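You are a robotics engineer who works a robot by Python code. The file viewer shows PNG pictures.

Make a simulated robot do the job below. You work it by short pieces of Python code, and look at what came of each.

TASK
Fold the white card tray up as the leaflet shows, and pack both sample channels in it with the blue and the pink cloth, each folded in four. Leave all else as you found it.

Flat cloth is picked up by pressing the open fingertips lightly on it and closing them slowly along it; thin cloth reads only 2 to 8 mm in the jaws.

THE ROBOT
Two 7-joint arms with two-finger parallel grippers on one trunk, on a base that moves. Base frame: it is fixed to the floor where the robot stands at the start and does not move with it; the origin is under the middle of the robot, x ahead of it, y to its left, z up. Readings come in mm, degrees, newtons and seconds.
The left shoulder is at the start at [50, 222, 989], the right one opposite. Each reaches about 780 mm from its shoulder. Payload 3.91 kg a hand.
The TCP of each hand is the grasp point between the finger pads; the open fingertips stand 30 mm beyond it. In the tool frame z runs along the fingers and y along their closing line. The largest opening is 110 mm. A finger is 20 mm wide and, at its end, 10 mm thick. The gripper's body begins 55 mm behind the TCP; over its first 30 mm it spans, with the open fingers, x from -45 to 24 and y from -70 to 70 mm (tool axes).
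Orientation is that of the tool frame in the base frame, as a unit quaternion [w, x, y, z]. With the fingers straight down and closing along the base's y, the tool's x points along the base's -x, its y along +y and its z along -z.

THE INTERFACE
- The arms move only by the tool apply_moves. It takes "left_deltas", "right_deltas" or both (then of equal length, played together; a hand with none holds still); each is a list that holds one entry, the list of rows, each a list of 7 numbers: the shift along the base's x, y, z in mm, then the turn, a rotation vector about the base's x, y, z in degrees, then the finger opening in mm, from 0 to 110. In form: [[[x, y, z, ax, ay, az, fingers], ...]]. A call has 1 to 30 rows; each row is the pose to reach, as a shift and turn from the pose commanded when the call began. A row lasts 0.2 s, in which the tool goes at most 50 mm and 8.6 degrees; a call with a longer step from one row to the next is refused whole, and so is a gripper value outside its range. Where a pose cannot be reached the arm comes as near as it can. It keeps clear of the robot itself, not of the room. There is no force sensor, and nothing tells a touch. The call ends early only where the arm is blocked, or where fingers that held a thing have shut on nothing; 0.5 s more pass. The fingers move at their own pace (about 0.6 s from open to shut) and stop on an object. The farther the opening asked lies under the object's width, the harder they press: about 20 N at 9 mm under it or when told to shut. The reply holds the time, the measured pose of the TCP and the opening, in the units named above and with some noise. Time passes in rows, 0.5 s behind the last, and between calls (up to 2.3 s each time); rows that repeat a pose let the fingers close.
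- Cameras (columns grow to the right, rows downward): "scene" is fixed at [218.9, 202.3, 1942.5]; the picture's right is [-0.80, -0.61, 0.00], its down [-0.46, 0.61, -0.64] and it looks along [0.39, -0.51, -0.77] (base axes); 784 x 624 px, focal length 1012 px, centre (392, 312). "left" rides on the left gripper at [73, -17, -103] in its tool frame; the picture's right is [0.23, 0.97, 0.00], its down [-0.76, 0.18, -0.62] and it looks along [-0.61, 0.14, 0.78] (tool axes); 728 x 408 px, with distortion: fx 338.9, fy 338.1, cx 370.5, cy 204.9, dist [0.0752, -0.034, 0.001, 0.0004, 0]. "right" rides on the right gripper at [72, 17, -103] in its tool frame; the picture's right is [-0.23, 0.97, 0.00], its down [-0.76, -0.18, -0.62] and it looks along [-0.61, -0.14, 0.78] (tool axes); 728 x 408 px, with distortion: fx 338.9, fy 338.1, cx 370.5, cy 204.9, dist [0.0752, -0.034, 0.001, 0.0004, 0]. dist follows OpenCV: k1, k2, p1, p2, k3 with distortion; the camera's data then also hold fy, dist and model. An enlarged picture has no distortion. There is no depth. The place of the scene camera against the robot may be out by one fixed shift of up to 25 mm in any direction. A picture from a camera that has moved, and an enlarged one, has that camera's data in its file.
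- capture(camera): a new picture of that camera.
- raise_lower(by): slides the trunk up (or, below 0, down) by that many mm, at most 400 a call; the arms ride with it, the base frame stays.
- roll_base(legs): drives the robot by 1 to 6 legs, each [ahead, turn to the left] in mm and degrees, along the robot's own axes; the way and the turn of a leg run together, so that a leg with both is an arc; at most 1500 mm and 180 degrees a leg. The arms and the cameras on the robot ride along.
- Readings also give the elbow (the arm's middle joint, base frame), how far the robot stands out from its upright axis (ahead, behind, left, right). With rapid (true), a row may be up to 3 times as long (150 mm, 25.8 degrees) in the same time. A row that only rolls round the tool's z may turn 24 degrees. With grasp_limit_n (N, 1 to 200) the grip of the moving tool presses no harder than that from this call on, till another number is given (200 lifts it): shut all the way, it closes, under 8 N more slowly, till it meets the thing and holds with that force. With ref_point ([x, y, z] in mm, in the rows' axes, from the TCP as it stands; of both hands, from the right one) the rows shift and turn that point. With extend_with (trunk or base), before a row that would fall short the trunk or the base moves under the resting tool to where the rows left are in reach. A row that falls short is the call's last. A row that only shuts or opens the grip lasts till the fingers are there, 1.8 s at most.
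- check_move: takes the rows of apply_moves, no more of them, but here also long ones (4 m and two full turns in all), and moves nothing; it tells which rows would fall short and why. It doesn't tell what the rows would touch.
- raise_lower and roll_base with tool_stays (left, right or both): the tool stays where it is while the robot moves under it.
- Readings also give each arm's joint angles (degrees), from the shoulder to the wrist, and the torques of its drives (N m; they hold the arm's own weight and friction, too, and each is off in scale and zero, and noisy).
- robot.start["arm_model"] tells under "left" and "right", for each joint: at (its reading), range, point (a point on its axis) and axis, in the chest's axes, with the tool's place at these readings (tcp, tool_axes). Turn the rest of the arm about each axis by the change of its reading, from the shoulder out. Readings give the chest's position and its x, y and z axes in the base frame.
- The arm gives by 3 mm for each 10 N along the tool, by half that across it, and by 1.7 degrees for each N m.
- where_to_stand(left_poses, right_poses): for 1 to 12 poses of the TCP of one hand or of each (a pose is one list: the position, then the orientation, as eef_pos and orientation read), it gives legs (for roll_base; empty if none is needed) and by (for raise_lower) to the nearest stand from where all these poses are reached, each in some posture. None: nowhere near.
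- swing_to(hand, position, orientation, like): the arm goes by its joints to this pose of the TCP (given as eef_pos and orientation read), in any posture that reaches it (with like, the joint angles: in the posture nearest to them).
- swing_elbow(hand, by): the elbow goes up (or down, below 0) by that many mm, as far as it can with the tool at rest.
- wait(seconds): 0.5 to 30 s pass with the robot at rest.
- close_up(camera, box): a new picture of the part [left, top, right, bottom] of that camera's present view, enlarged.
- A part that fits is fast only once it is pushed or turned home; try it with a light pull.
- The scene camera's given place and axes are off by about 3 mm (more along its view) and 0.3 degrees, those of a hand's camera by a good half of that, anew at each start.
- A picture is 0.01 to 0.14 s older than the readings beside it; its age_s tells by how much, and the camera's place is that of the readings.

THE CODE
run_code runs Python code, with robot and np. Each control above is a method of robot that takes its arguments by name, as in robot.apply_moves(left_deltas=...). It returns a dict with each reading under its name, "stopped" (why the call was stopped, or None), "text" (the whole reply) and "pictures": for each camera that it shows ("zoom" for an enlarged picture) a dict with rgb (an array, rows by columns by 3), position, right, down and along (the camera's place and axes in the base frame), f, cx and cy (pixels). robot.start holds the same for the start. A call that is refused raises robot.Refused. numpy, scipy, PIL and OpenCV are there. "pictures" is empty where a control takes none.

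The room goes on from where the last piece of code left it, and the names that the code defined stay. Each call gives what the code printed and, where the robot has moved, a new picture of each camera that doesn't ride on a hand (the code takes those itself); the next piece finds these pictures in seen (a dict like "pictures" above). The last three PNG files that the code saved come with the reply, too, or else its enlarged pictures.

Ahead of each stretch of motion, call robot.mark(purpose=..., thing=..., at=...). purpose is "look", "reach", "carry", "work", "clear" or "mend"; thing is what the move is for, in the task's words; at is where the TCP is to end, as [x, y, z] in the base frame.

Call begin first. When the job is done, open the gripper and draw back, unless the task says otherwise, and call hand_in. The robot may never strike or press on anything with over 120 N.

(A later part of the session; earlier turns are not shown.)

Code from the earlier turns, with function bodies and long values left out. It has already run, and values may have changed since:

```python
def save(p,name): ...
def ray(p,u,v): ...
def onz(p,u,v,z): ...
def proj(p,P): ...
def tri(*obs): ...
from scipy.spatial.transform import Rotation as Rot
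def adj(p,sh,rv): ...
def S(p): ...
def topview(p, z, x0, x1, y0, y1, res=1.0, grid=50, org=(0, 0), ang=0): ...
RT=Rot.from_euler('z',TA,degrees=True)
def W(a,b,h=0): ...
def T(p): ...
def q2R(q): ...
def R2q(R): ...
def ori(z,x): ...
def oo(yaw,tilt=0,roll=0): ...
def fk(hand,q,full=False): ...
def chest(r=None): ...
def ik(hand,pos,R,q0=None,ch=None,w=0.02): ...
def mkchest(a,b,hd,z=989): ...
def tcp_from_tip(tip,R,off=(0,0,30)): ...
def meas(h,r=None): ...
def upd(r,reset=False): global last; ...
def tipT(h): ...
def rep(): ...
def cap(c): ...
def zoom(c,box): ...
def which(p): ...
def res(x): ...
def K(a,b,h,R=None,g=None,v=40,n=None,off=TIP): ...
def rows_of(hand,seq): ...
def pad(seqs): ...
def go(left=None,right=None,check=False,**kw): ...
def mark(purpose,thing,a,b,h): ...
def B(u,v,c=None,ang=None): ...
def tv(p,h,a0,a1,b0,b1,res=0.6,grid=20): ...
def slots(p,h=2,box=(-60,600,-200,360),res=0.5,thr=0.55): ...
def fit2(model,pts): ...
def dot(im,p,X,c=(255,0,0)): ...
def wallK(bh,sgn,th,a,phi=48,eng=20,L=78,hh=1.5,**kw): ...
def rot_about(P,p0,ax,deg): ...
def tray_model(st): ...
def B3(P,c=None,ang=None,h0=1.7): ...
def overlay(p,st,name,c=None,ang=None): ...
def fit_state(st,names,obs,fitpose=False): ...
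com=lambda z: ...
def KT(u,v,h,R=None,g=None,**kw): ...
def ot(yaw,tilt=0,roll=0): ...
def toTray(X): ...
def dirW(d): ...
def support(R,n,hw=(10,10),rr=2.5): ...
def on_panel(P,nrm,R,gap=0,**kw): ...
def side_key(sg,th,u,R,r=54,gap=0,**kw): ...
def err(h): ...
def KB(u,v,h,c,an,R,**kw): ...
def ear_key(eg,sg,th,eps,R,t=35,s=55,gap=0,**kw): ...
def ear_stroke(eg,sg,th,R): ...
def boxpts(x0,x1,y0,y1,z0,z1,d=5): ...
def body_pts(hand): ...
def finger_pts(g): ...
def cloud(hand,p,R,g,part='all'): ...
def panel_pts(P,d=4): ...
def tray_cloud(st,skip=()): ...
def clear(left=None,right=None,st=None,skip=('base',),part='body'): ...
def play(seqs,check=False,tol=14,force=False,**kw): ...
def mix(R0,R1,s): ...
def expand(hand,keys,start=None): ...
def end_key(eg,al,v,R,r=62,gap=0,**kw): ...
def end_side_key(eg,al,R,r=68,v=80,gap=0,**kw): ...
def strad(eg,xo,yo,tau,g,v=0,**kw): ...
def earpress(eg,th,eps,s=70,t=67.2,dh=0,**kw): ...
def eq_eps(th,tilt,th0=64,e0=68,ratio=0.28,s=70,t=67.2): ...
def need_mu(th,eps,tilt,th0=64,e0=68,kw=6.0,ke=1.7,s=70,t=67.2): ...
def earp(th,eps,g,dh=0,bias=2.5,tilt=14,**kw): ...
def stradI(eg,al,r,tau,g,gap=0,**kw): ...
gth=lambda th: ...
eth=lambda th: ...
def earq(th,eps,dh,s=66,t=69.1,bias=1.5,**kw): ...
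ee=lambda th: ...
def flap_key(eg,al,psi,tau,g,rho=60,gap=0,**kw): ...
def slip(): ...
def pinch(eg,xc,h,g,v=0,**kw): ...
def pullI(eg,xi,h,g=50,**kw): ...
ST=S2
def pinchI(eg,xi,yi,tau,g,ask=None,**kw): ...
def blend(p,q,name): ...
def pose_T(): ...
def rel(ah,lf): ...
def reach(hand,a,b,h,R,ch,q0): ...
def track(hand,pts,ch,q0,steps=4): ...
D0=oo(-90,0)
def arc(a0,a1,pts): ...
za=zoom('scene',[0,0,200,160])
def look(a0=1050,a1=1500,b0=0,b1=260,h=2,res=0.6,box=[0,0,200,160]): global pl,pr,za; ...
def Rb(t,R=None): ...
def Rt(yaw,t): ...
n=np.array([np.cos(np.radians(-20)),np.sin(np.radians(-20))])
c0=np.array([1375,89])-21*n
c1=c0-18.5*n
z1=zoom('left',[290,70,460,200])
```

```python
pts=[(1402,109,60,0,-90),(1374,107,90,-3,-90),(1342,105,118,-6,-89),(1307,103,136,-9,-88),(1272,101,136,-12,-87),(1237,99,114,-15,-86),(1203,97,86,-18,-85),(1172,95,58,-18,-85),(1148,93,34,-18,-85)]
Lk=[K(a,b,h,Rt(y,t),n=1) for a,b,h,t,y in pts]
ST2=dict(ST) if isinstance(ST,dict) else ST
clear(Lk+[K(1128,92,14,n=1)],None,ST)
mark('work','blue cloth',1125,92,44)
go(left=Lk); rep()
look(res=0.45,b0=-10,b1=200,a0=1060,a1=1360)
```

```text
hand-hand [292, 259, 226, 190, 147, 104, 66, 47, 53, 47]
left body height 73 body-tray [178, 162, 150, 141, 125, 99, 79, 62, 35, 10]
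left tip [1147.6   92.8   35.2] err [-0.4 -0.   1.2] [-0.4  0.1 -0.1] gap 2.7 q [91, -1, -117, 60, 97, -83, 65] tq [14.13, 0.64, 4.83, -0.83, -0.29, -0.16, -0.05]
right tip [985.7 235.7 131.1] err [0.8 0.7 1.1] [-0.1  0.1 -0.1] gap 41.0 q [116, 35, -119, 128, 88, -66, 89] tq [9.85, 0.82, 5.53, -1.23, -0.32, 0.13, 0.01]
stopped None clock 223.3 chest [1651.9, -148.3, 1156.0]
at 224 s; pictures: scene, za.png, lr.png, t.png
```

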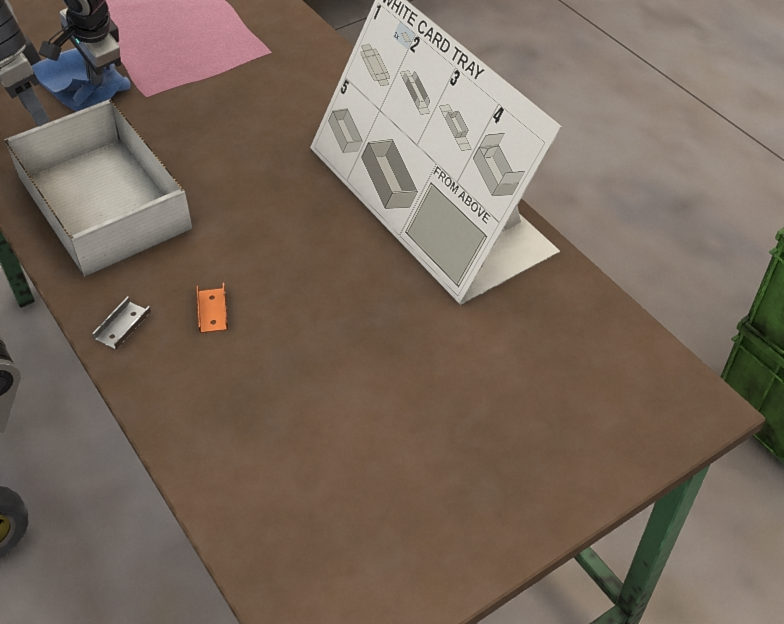

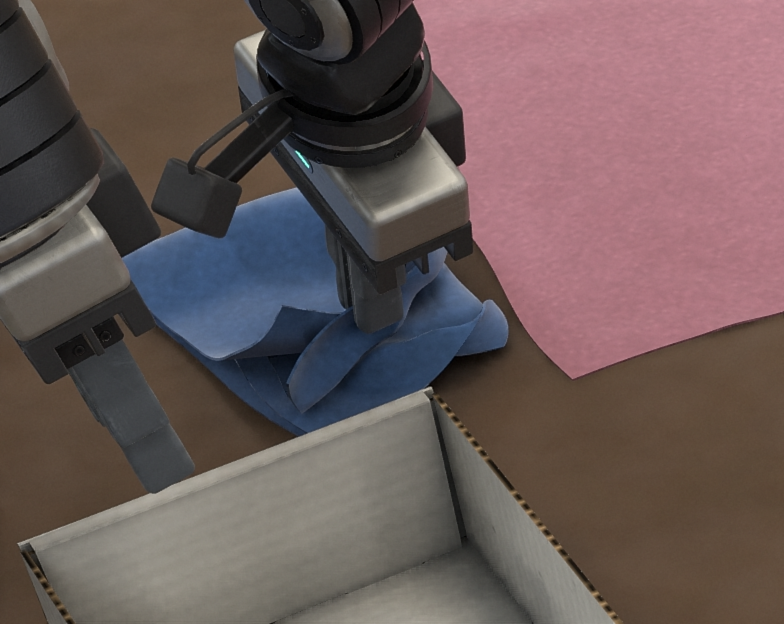

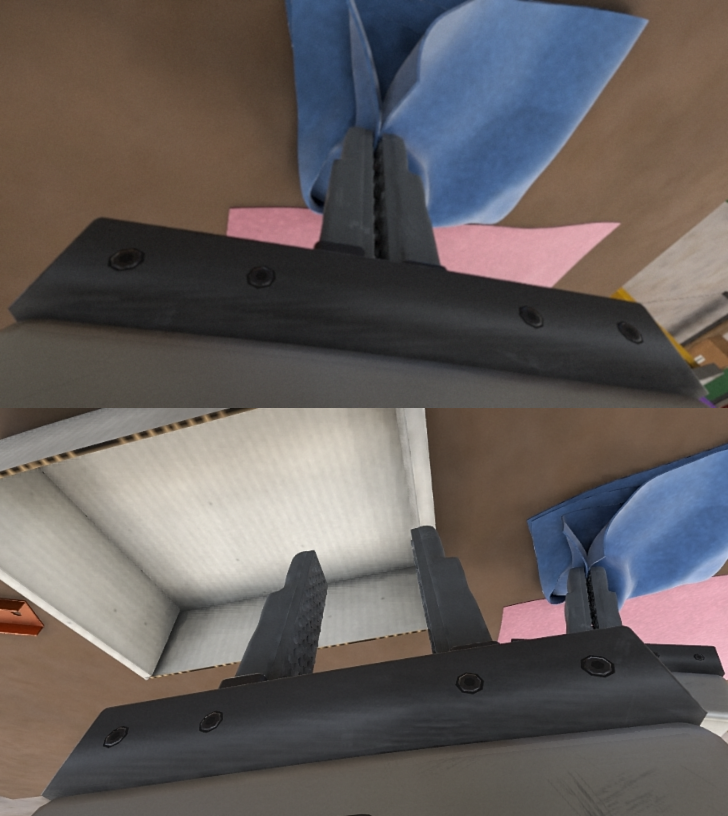

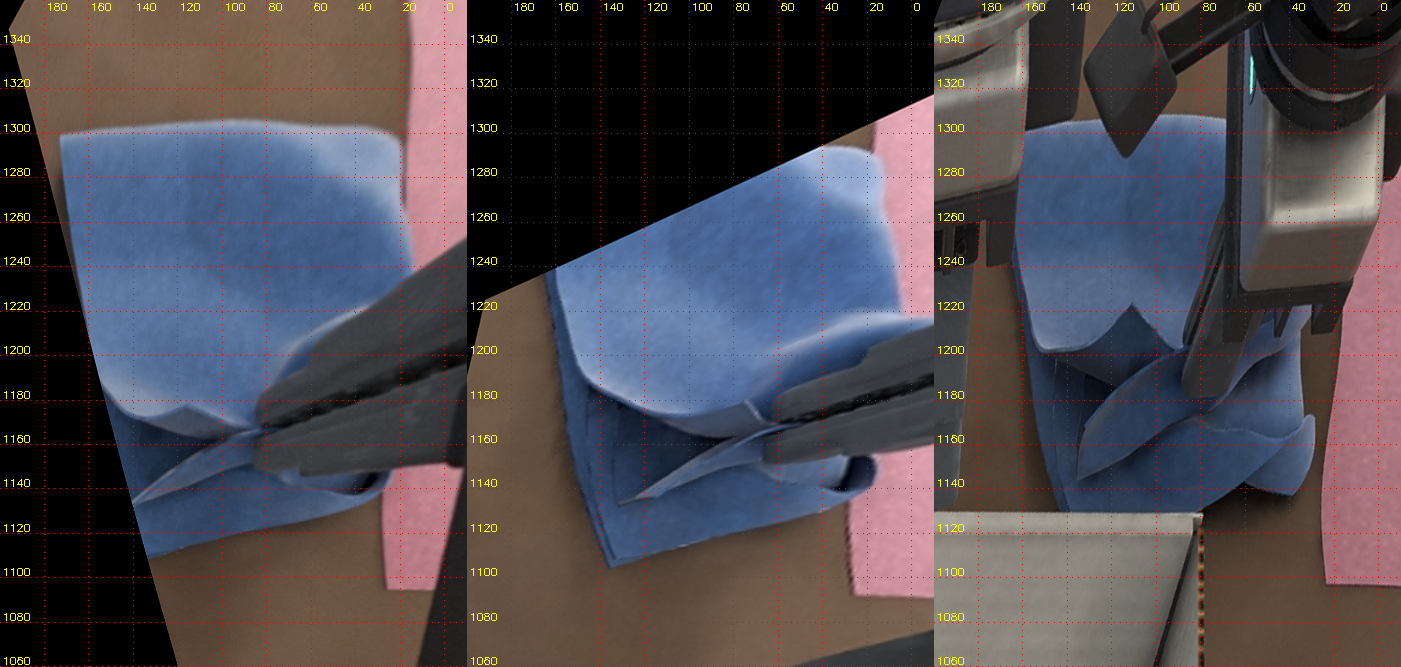

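```python
Lk=[K(1136,93,22,Rt(-85,-18),n=1),K(1127,93,14,Rt(-85,-17),n=1),K(1115,92,14,Rt(-85,-10),30,n=2),K(1105,91,15,Rt(-85,-4),n=1),K(1103,91,40,n=1),K(1130,100,80,Rt(-88,0),n=1),K(1290,150,120,D0,40,n=4)]
clear(Lk,None,ST)
mark('clear','blue cloth',1290,150,150)
go(left=Lk); rep()
look(res=0.45,b0=-10,b1=200,a0=1060,a1=1360)
```

```text
hand-hand [50, 46, 47, 49, 51, 41, 35, 44, 76, 115, 140, 173]
left body height 74 body-tray [20, 11, 10, 11, 18, 42, 66, 84, 94, 104, 115, 136]
left tip [1290.2  150.5  121.1] err [0.2 0.6 1.1] [-0.2 -0.  -0.2] gap 41.0 q [106, 44, -113, 104, 98, -76, 58] tq [11.49, -1.04, 6.26, -0.33, -0.17, 0.1, 0.02]
right tip [985.7 235.6 131. ] err [0.7 0.7 1. ] [-0.1 -0.1 -0.1] gap 41.0 q [116, 35, -119, 128, 88, -66, 89] tq [10.48, -0.14, 5.59, -1.35, -0.31, 0.08, 0.03]
stopped None clock 226.6 chest [1652.0, -148.3, 1156.3]
at 227 s; pictures: scene, za.png, lr.png, t.png
```

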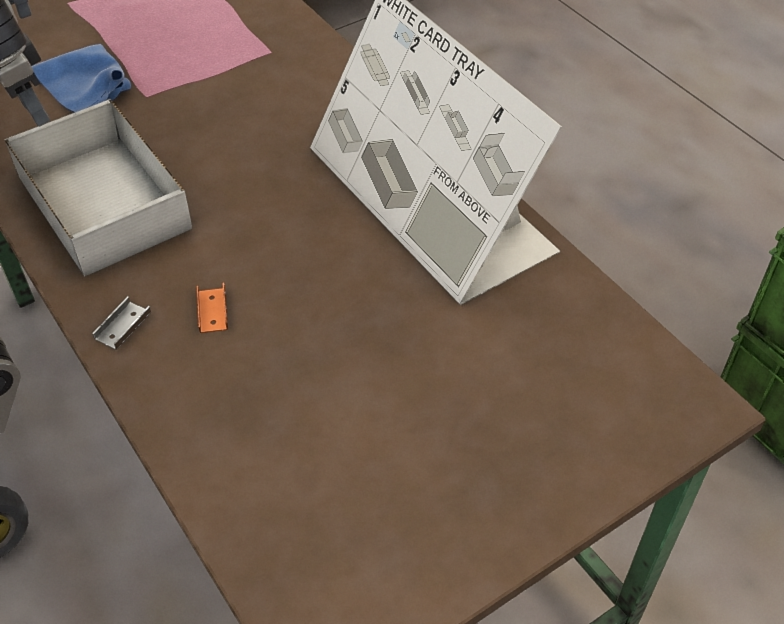

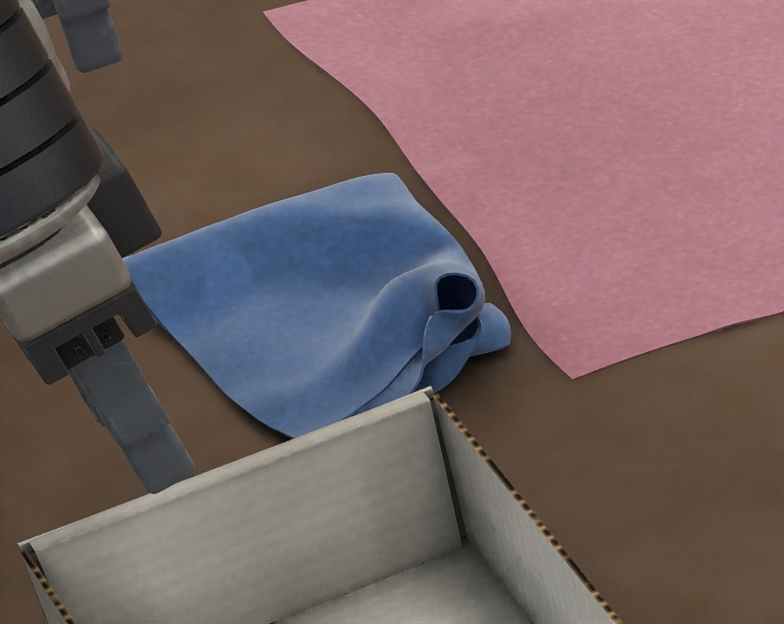

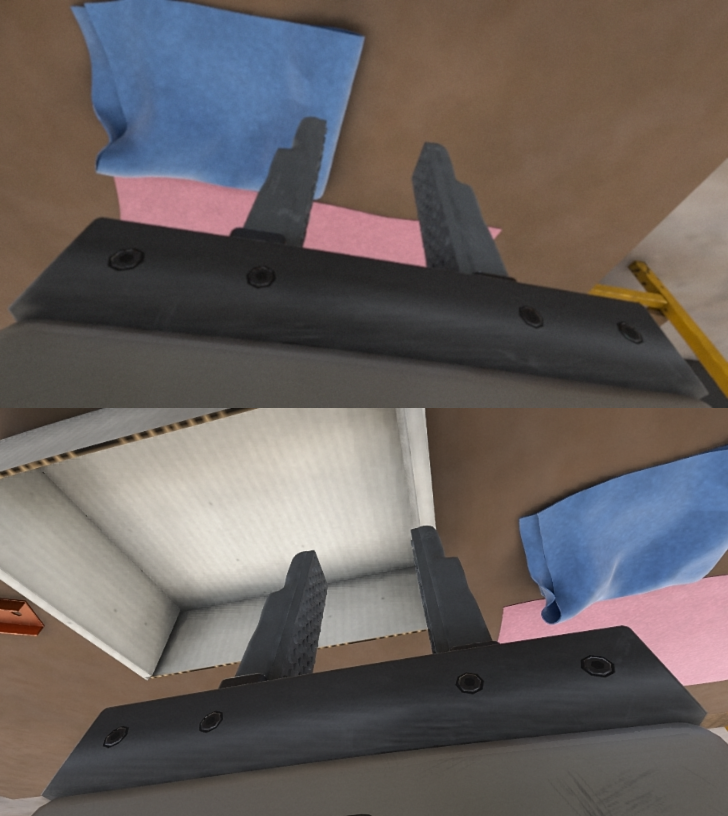

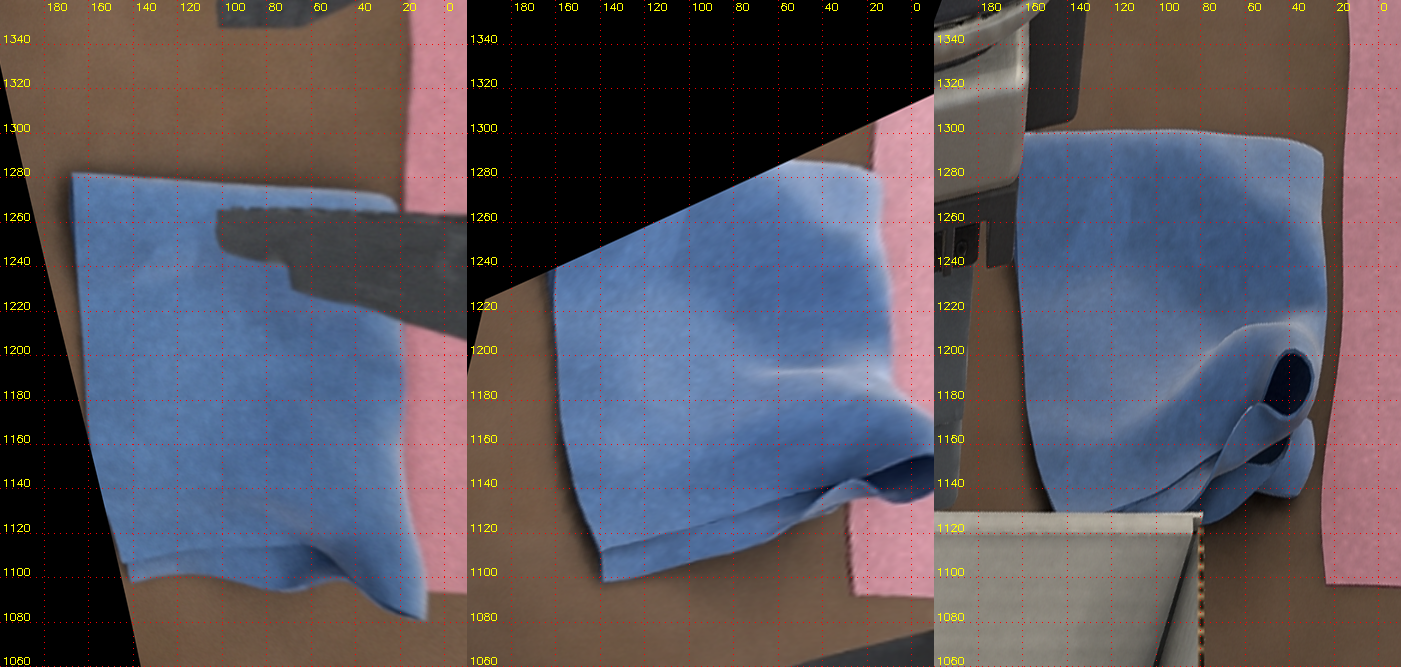

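```python
Rk=[K(1070,165,125,Rt(-88,-2),60,n=3),K(1120,115,75,Rt(-86,-5.4),70,n=2),K(1134,101,30,Rt(-85,-5.4),n=1),K(1134,101,10,n=1),K(1134,101,0.5,n=1),1]
Lk=[K(1390,170,120,n=3)]
clear(Lk,Rk,ST,part='all')
mark('reach','blue cloth',1134,101,30)
go(left=Lk,right=Rk); rep()
look(res=0.45,b0=-10,b1=200,a0=1060,a1=1360)
z1=zoom('right',[190,60,520,240]); save(z1,'z1.png')
```

```text
hand-hand [171, 176, 182, 161, 143, 138, 135, 141, 145, 145]
left body height 205 all-tray [134, 166, 198, 198, 198, 198, 198, 198, 198, 198]
right body height 78 all-tray [54, 53, 47, 32, 0, 1, 1, 1, 1, 1]
left tip [1389.8  171.   121.3] err [-0.2  1.1  1.3] [-0.3 -0.1 -0.2] gap 41.0 q [107, 62, -114, 108, 95, -79, 45] tq [8.85, -2.33, 6.15, -0.08, -0.14, 0.05, -0.03]
right tip [1134.5  101.2    4.1] err [0.4 0.4 3.6] [-0.2 -0.  -0.5] gap 69.5 q [87, 0, -115, 62, 103, -62, 53] tq [11.77, 0.67, 4.23, -1.82, -0.29, 0.5, -0.11]
stopped None clock 228.8 chest [1652.0, -147.7, 1157.4]
at 229 s; pictures: scene, lr.png, t.png, z1.png
```

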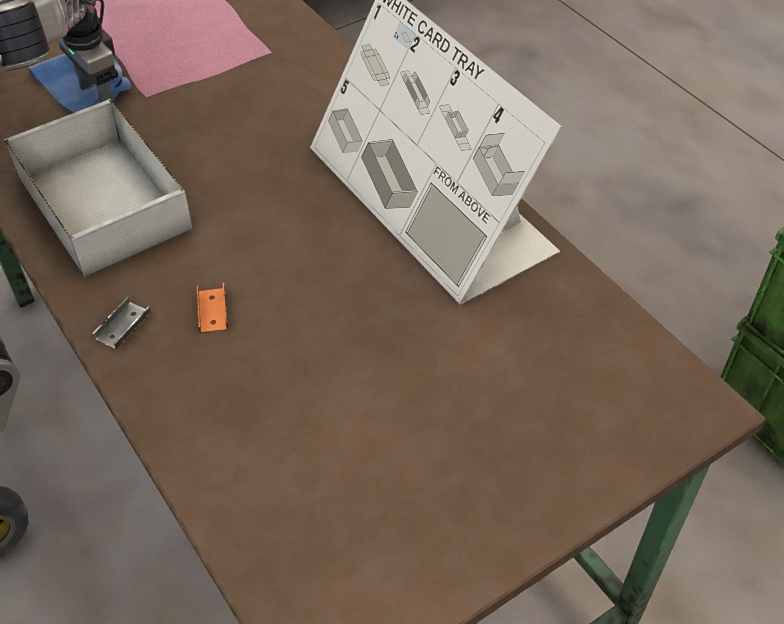

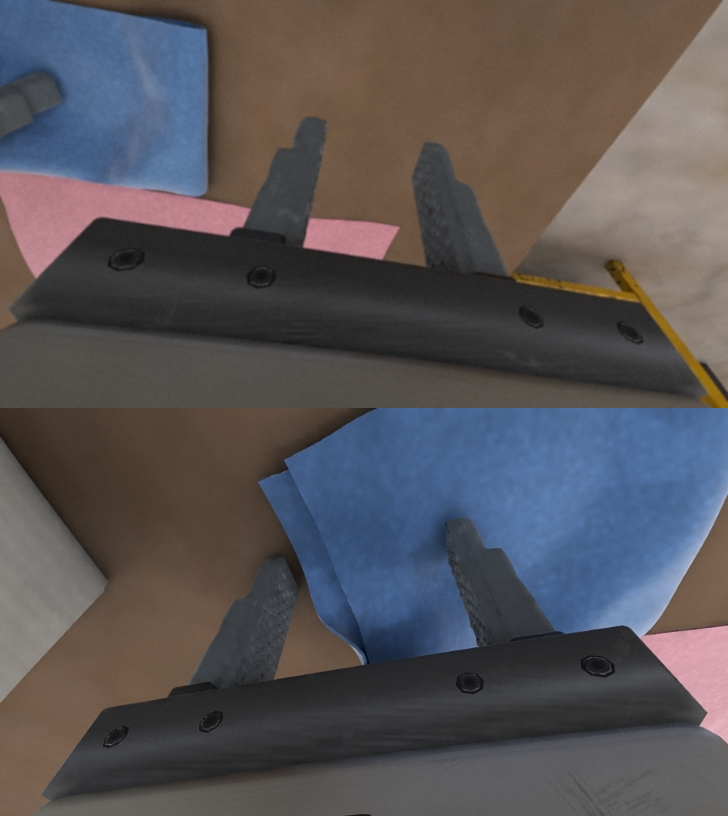

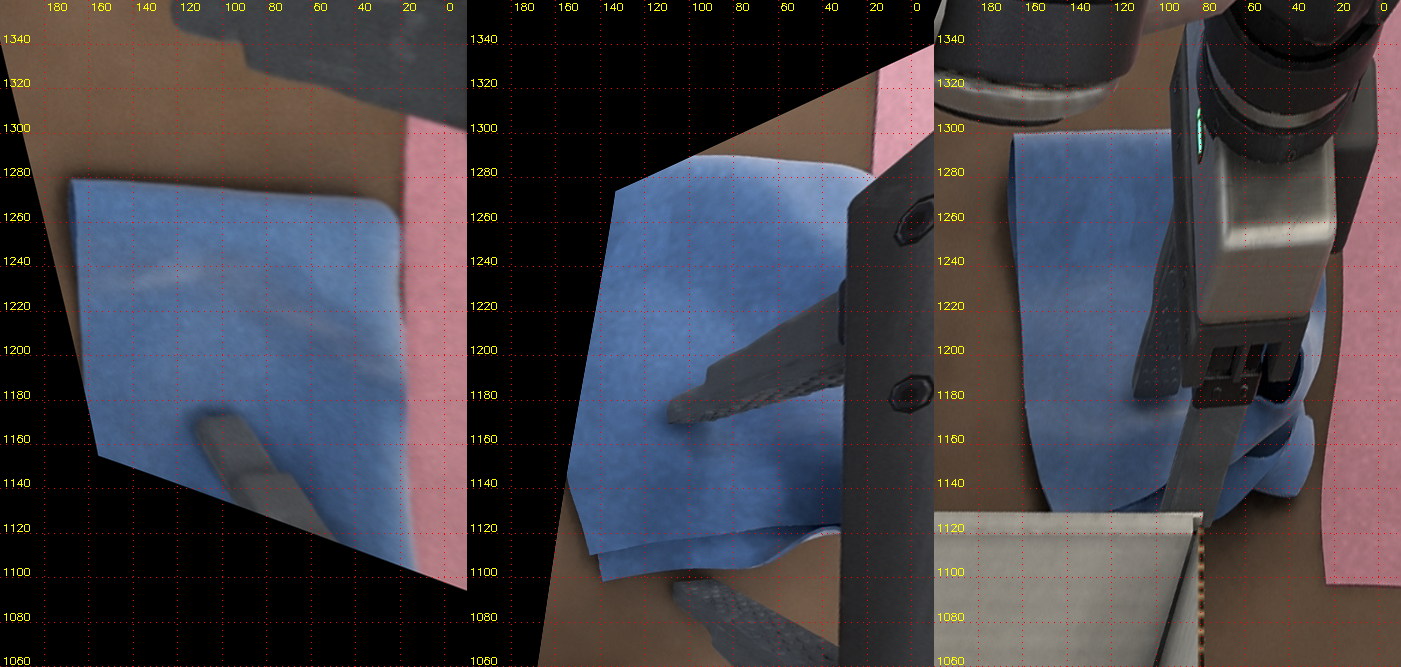

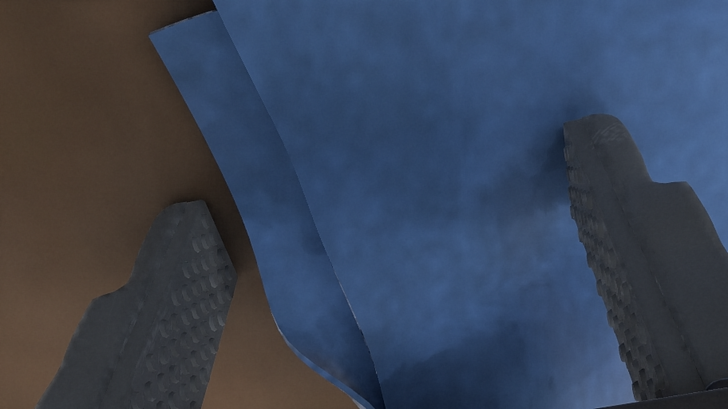

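```python
print(ST)
n=np.array([np.cos(np.radians(5)),np.sin(np.radians(5))]); pin=np.array([1134,101])+35*n
Rk=[]
for g,t in [(64,6),(58,6.5),(52,7.1),(46,7.8),(39,8.8),(32,9.8),(25,10.5),(18,11),(11,11),(4,11)]:
    c=pin-max(g,7)/2*n; hc=7.3-max(g,7)/2*np.sin(np.radians(t))
    Rk.append(K(*c,hc-3.3,Rt(-85,-t),g,n=1))
Rk.append(K(*c,4.5,g=0,n=1))
mark('work','blue cloth',*c,35)
go(right=Rk); rep()
look(res=0.45,b0=-10,b1=200,a0=1060,a1=1360)
z1=zoom('right',[270,40,470,200]); save(z1,'z1.png')
```

```text
{'wL': np.float64(86.25865257721831), 'wR': np.float64(85.81171622962749), 'eNL': 90, 'eNR': 90, 'eFR': 85, 'eFL': 85, 'F': np.float64(29.785339058869276), 'fF': 0, 'N': 90, 'fN': 180}
left tip [1389.8  170.6  121.1] err [-0.2  0.7  1.1] [-0.2 -0.  -0.2] gap 41.0 q [107, 62, -114, 108, 95, -79, 45] tq [9.32, -2.03, 6.08, -0.23, -0.13, 0.04, -0.02]
right tip [1165.6  104.5    5.2] err [0.2 0.8 0.8] [-0.   0.  -0.3] gap 4.9 q [85, -1, -111, 60, 103, -60, 52] tq [14.15, 0.94, 5.54, -0.8, -0.02, 0.2, -0.02]
stopped None clock 231.7 chest [1651.8, -148.3, 1157.2]
at 232 s; pictures: scene, lr.png, t.png, z1.png
```

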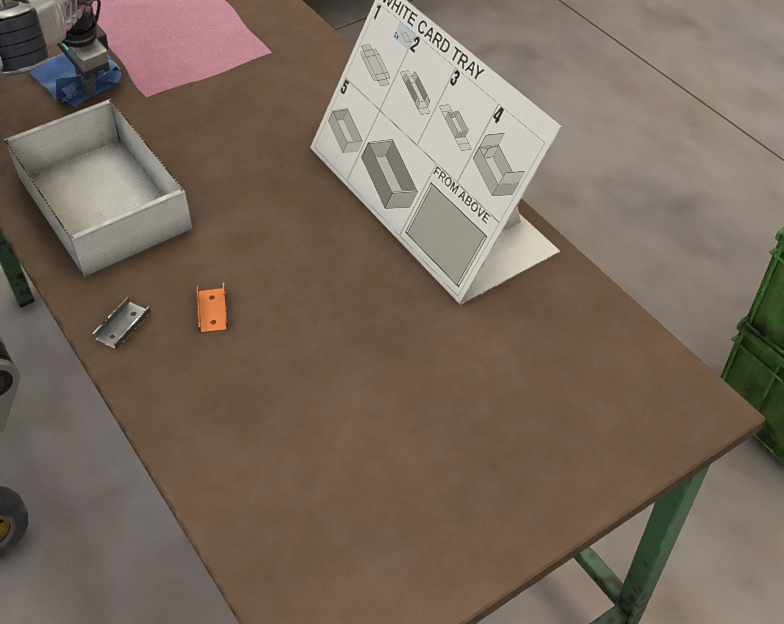

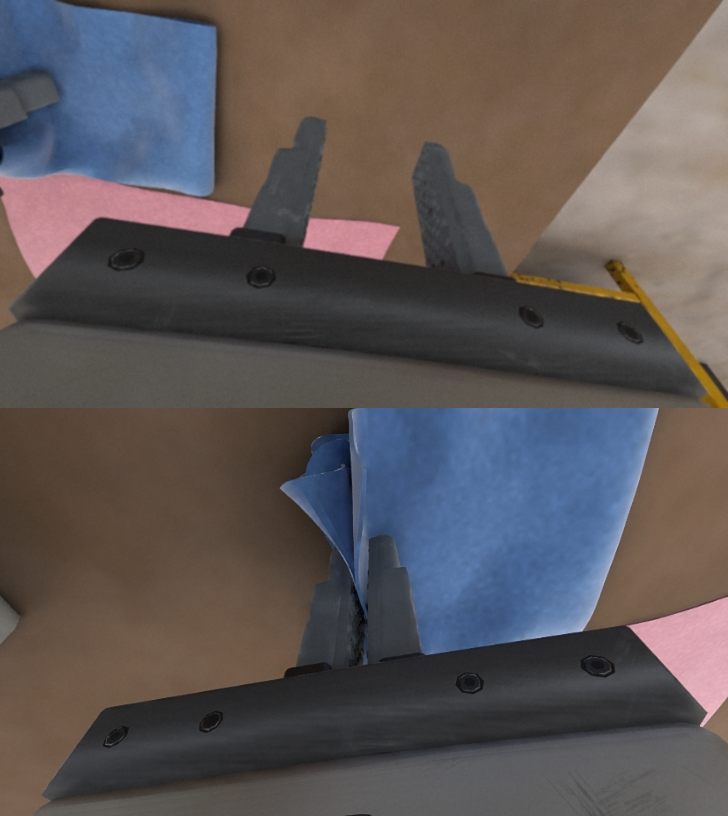

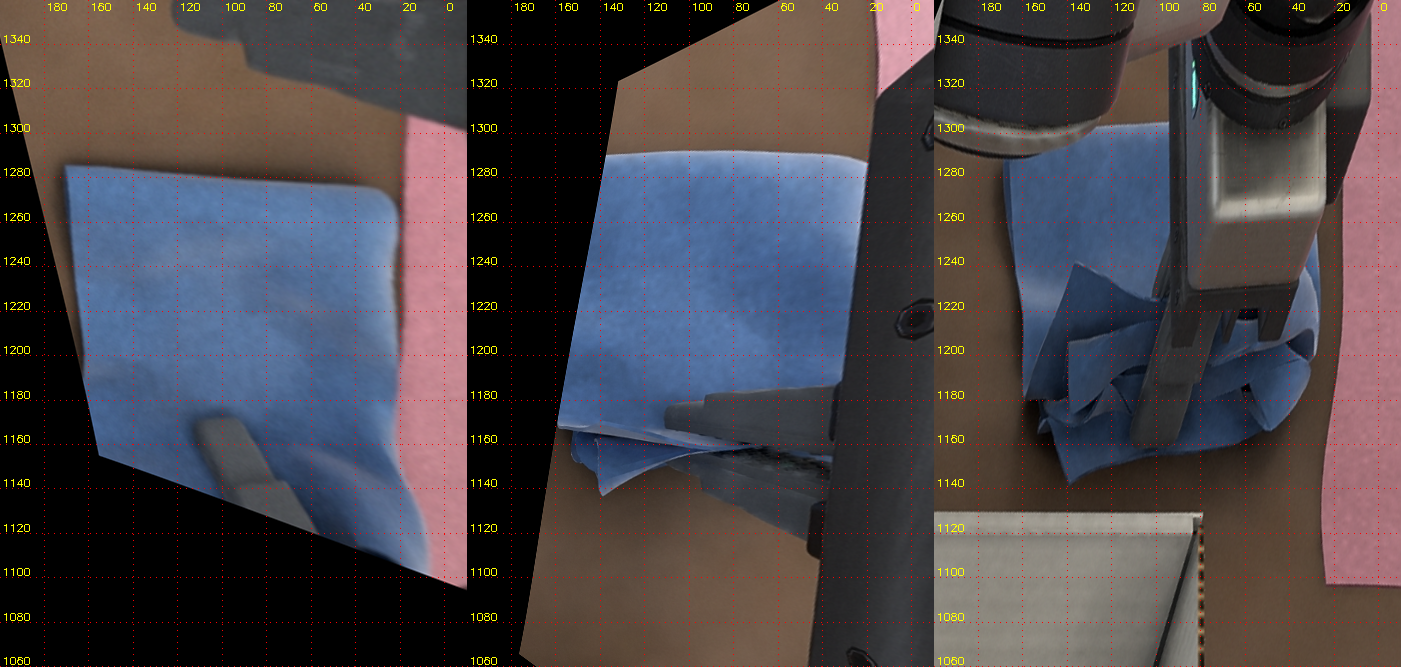

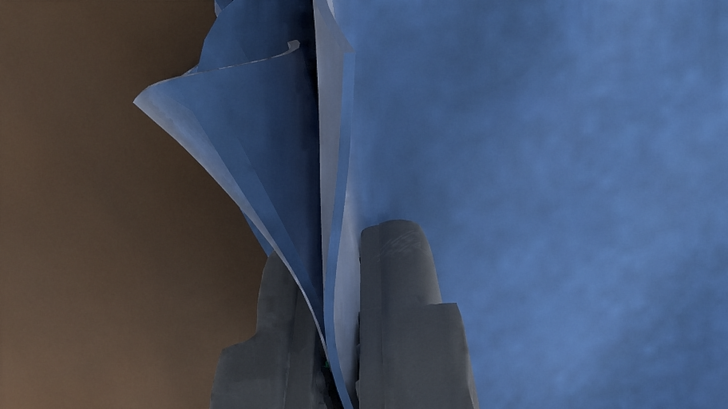

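```python
ST.update(F=90,fF=180,eFR=90,eFL=90,wL=88,wR=88)
z2=zoom('scene',[40,45,130,115]); save(z2,'z2.png')
z3=zoom('right',[260,0,420,150]); save(z3,'z3.png')
```

```text
at 232 s; pictures: z2.png, z3.png
```

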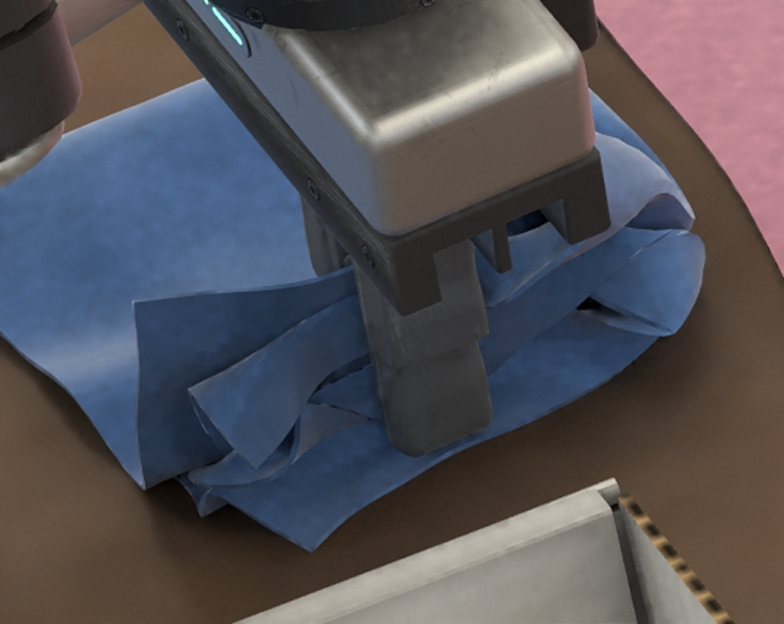

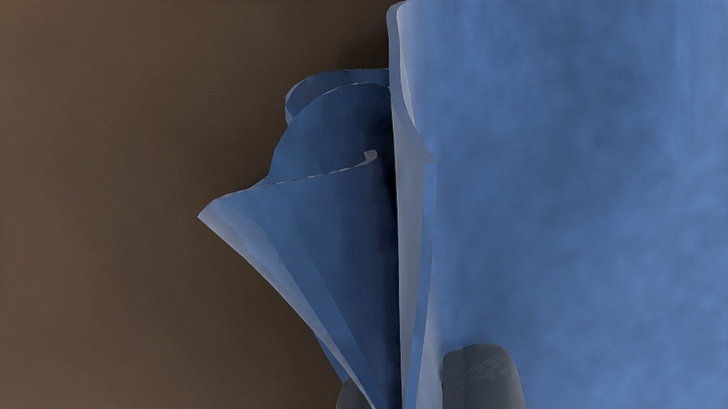

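```python
mark('carry','blue cloth',1160,104,70)
go(right=[K(1163,104,20,Rt(-85,-10),n=1),K(1158,104,42,Rt(-85,-9),n=1)]); rep()
z2=zoom('scene',[40,45,130,115]); save(z2,'z2.png')
z3=zoom('right',[220,0,460,200]); save(z3,'z3.png')
pl=cap('left'); save(pl,'l.png')
```

```text
left tip [1389.8  170.5  121. ] err [-0.2  0.6  1. ] [-0.2 -0.  -0.2] gap 41.0 q [107, 62, -114, 108, 95, -79, 45] tq [9.43, -1.99, 6.2, -0.11, -0.13, 0.01, -0.03]
right tip [1158.3  104.7   43. ] err [0.1 0.9 1. ] [-0.3 -0.3 -0.3] gap 4.9 q [89, 1, -110, 64, 104, -64, 55] tq [14.45, 0.53, 6.15, -1.35, 0.07, 0.1, -0.04]
stopped None clock 232.8 chest [1651.8, -148.4, 1157.1]
at 233 s; pictures: scene, z2.png, z3.png, l.png
```

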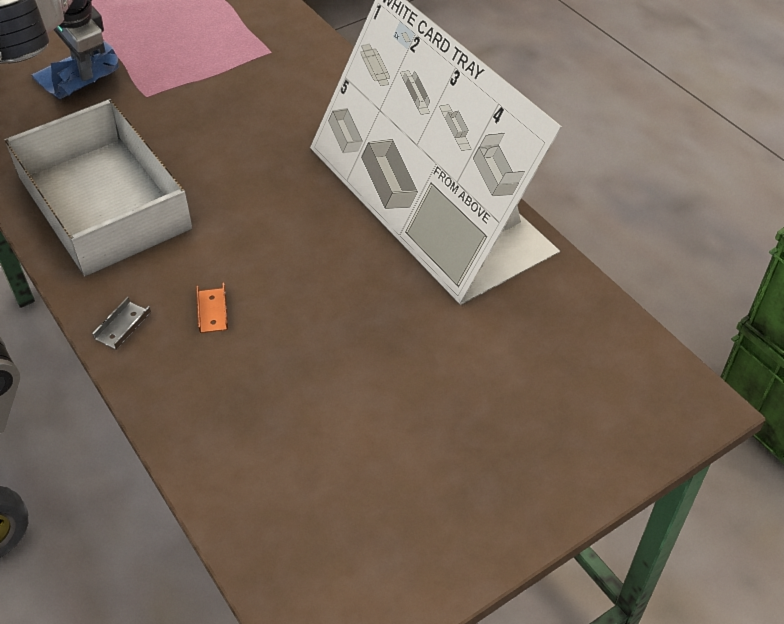

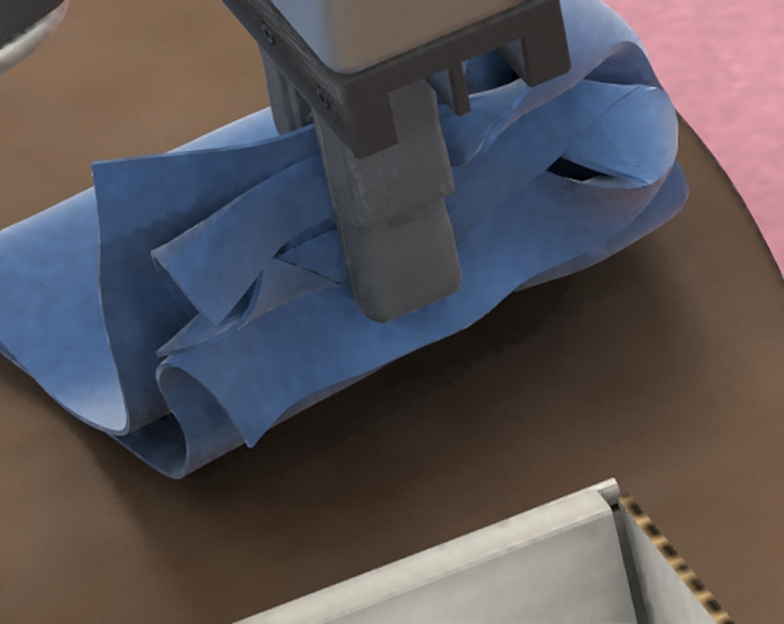

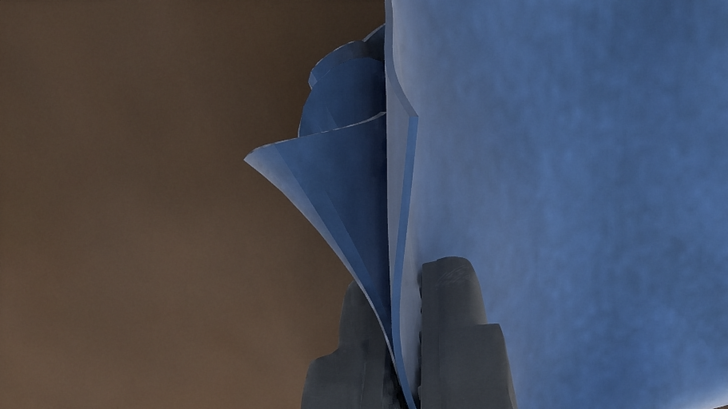

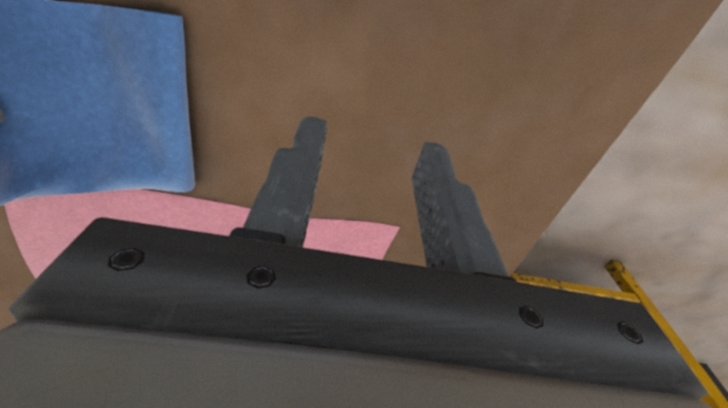

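```python
pts=[(1152,108,80,-8,-86),(1143,116,120,-6,-87),(1130,128,160,-4,-88),(1114,144,198,-2,-89),(1090,164,226,0,-90),(1058,182,238,0,-90),(1024,194,238,0,-90),(998,198,226,0,-90),(986,198,200,0,-90),(982,198,172,0,-90),(980,198,152,0,-90)]
Rk=[K(a,b,h,Rt(y,t),n=1) for a,b,h,t,y in pts]
mark('carry','blue cloth',848,198,44)
go(right=Rk); rep()
look(res=0.5,b0=80,b1=320,a0=740,a1=1060,box=[0,60,220,280])
```

```text
left tip [1389.8  170.6  121. ] err [-0.2  0.7  1. ] [-0.2 -0.  -0.2] gap 41.0 q [108, 61, -116, 108, 95, -78, 45] tq [9.31, -2.71, 6.08, -0.18, -0.13, 0.04, -0.02]
right tip [980.1 198.5 152.6] err [0.  0.5 0.6] [-0.1 -0.2 -0.4] gap 4.9 q [112, 35, -112, 111, 103, -75, 70] tq [11.93, 0.65, 6.34, -1.21, -0.16, 0.07, 0.06]
stopped None clock 235.4 chest [1651.8, -148.3, 1157.1]
at 236 s; pictures: scene, za.png, lr.png, t.png
```

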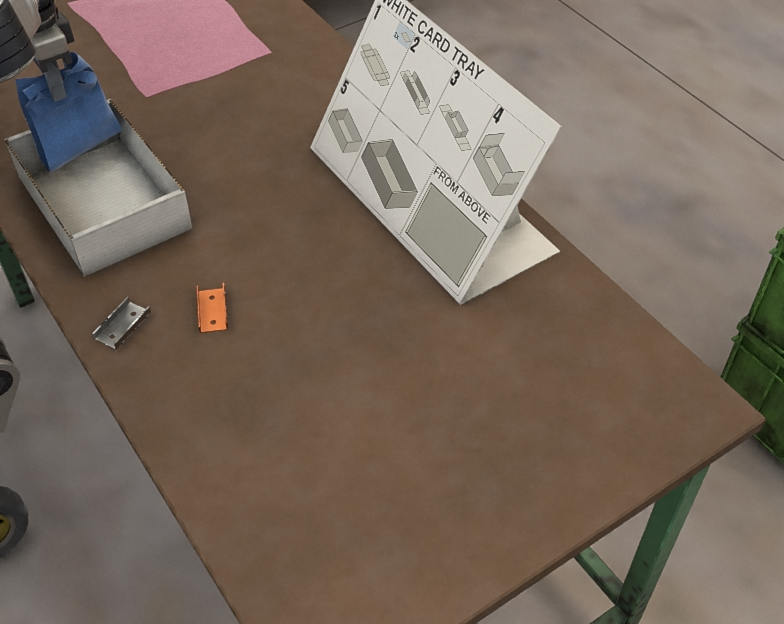

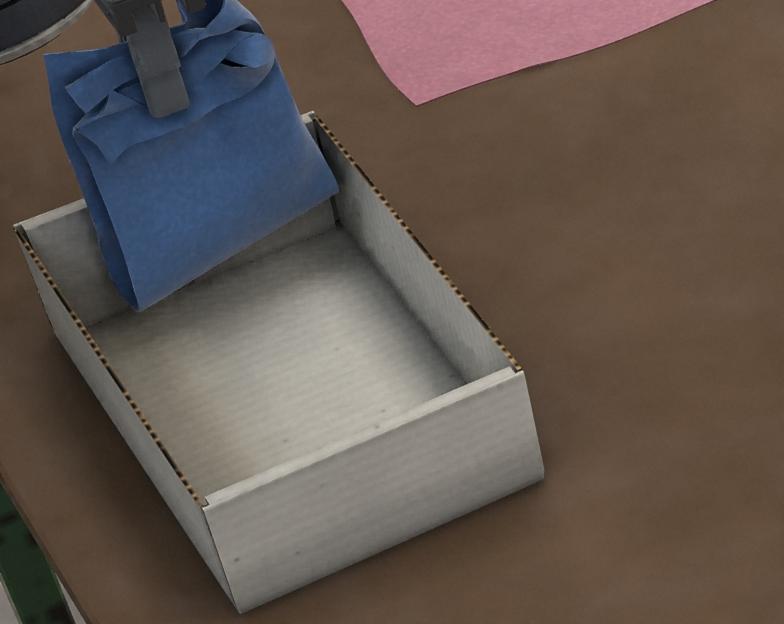

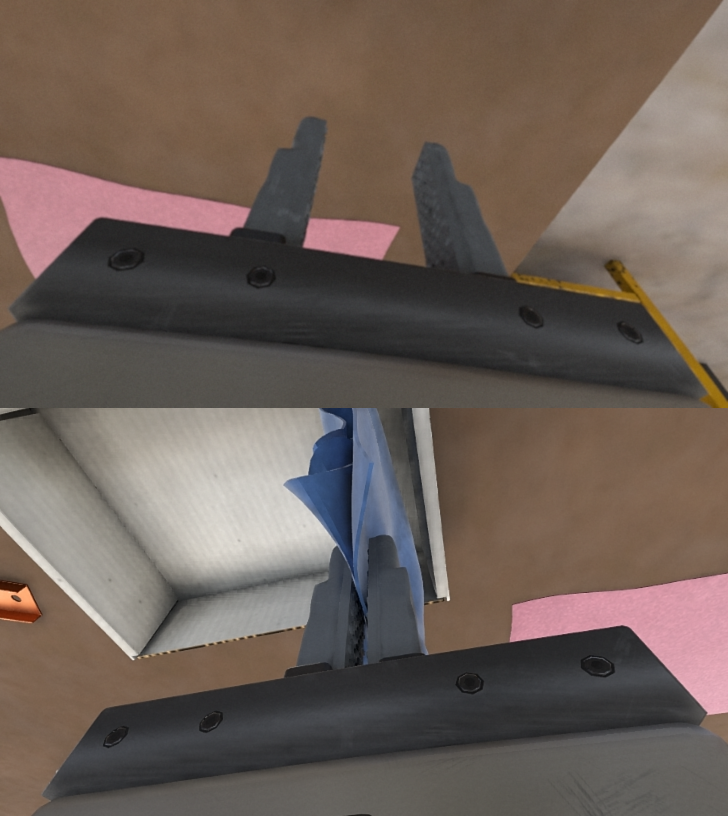

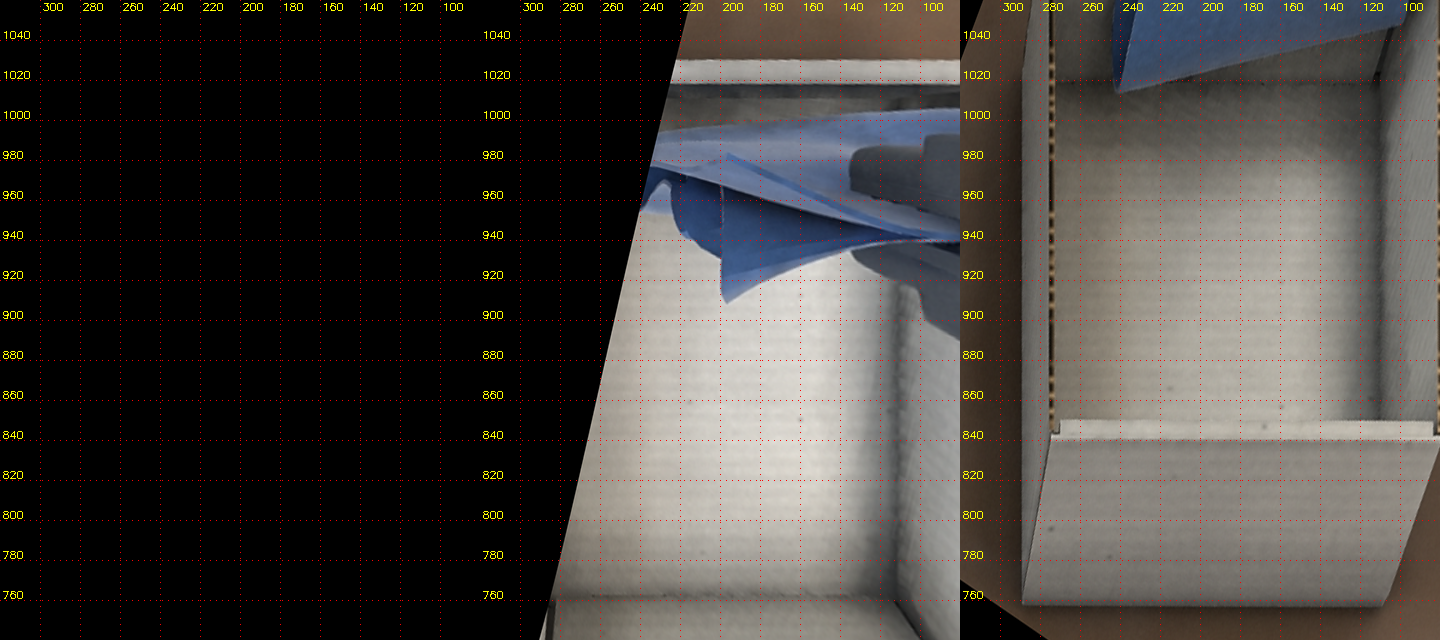

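```python
for uv in[(138,310),(338,190)]:
    o,d=ray(S(za),*uv); oT=T(o); dT=RT.inv().apply(d)
    print([(oT+dT*(a-oT[0])/dT[0]).round(0) for a in(980,990,1000)])
```

```text
[array([980., 248.,  31.]), array([990., 246.,  23.]), array([1000.,  244.,   15.])]
[array([980., 118.,  58.]), array([990., 115.,  50.]), array([1000.,  112.,   42.])]
at 236 s; pictures: none, as the robot has not moved
```

```python
BC=np.array([887.5,199.])
pts=[(976,210,138,0,-87),(960,212,120,0,-84),(940,212,100,0,-82),(917,209,77,-2,-82),(894,206,55,-4,-82),(872,203,34,-6,-82),(858,201,19,-7,-82),(853,200,10,-7,-82)]
Rk=[K(a,b,h,Rt(y,t),n=1) for a,b,h,t,y in pts]
go(right=Rk); rep()
look(res=0.5,b0=80,b1=320,a0=740,a1=1060,box=[0,60,220,280],h=8)
n=np.array([np.cos(np.radians(8)),np.sin(np.radians(8))]); pin=np.array([853,200])+2.5*n
Rk=[K(*(pin-g/2*n),h,Rt(-82,-t),g,n=1) for g,t,h in[(14,7,8.8),(26,7,8.2),(38,6.5,7.6),(52,5.5,7.4),(66,4.3,7.6)]]
clear(None,Rk,ST,part='all')
```

```text
left tip [1389.9  170.6  121.1] err [-0.1  0.8  1.1] [-0.3 -0.1 -0.1] gap 41.0 q [108, 61, -116, 108, 95, -78, 45] tq [9.13, -2.64, 6.13, -0.16, -0.14, 0.04, -0.03]
right tip [853.3 200.6  11.4] err [0.1 0.6 1.4] [ 0.1 -0.2 -0.1] gap 4.9 q [96, 56, -123, 107, 91, -58, 40] tq [9.78, 0.54, 5.4, 0.27, -0.24, 0.27, 0.03]
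stopped None clock 238.4 chest [1651.9, -148.2, 1156.2]
hand-hand [419, 425, 429, 434, 438]
right body height 84 all-tray [9, 5, 5, 6, 5]
at 239 s; pictures: scene, za.png, lr.png, t.png
```

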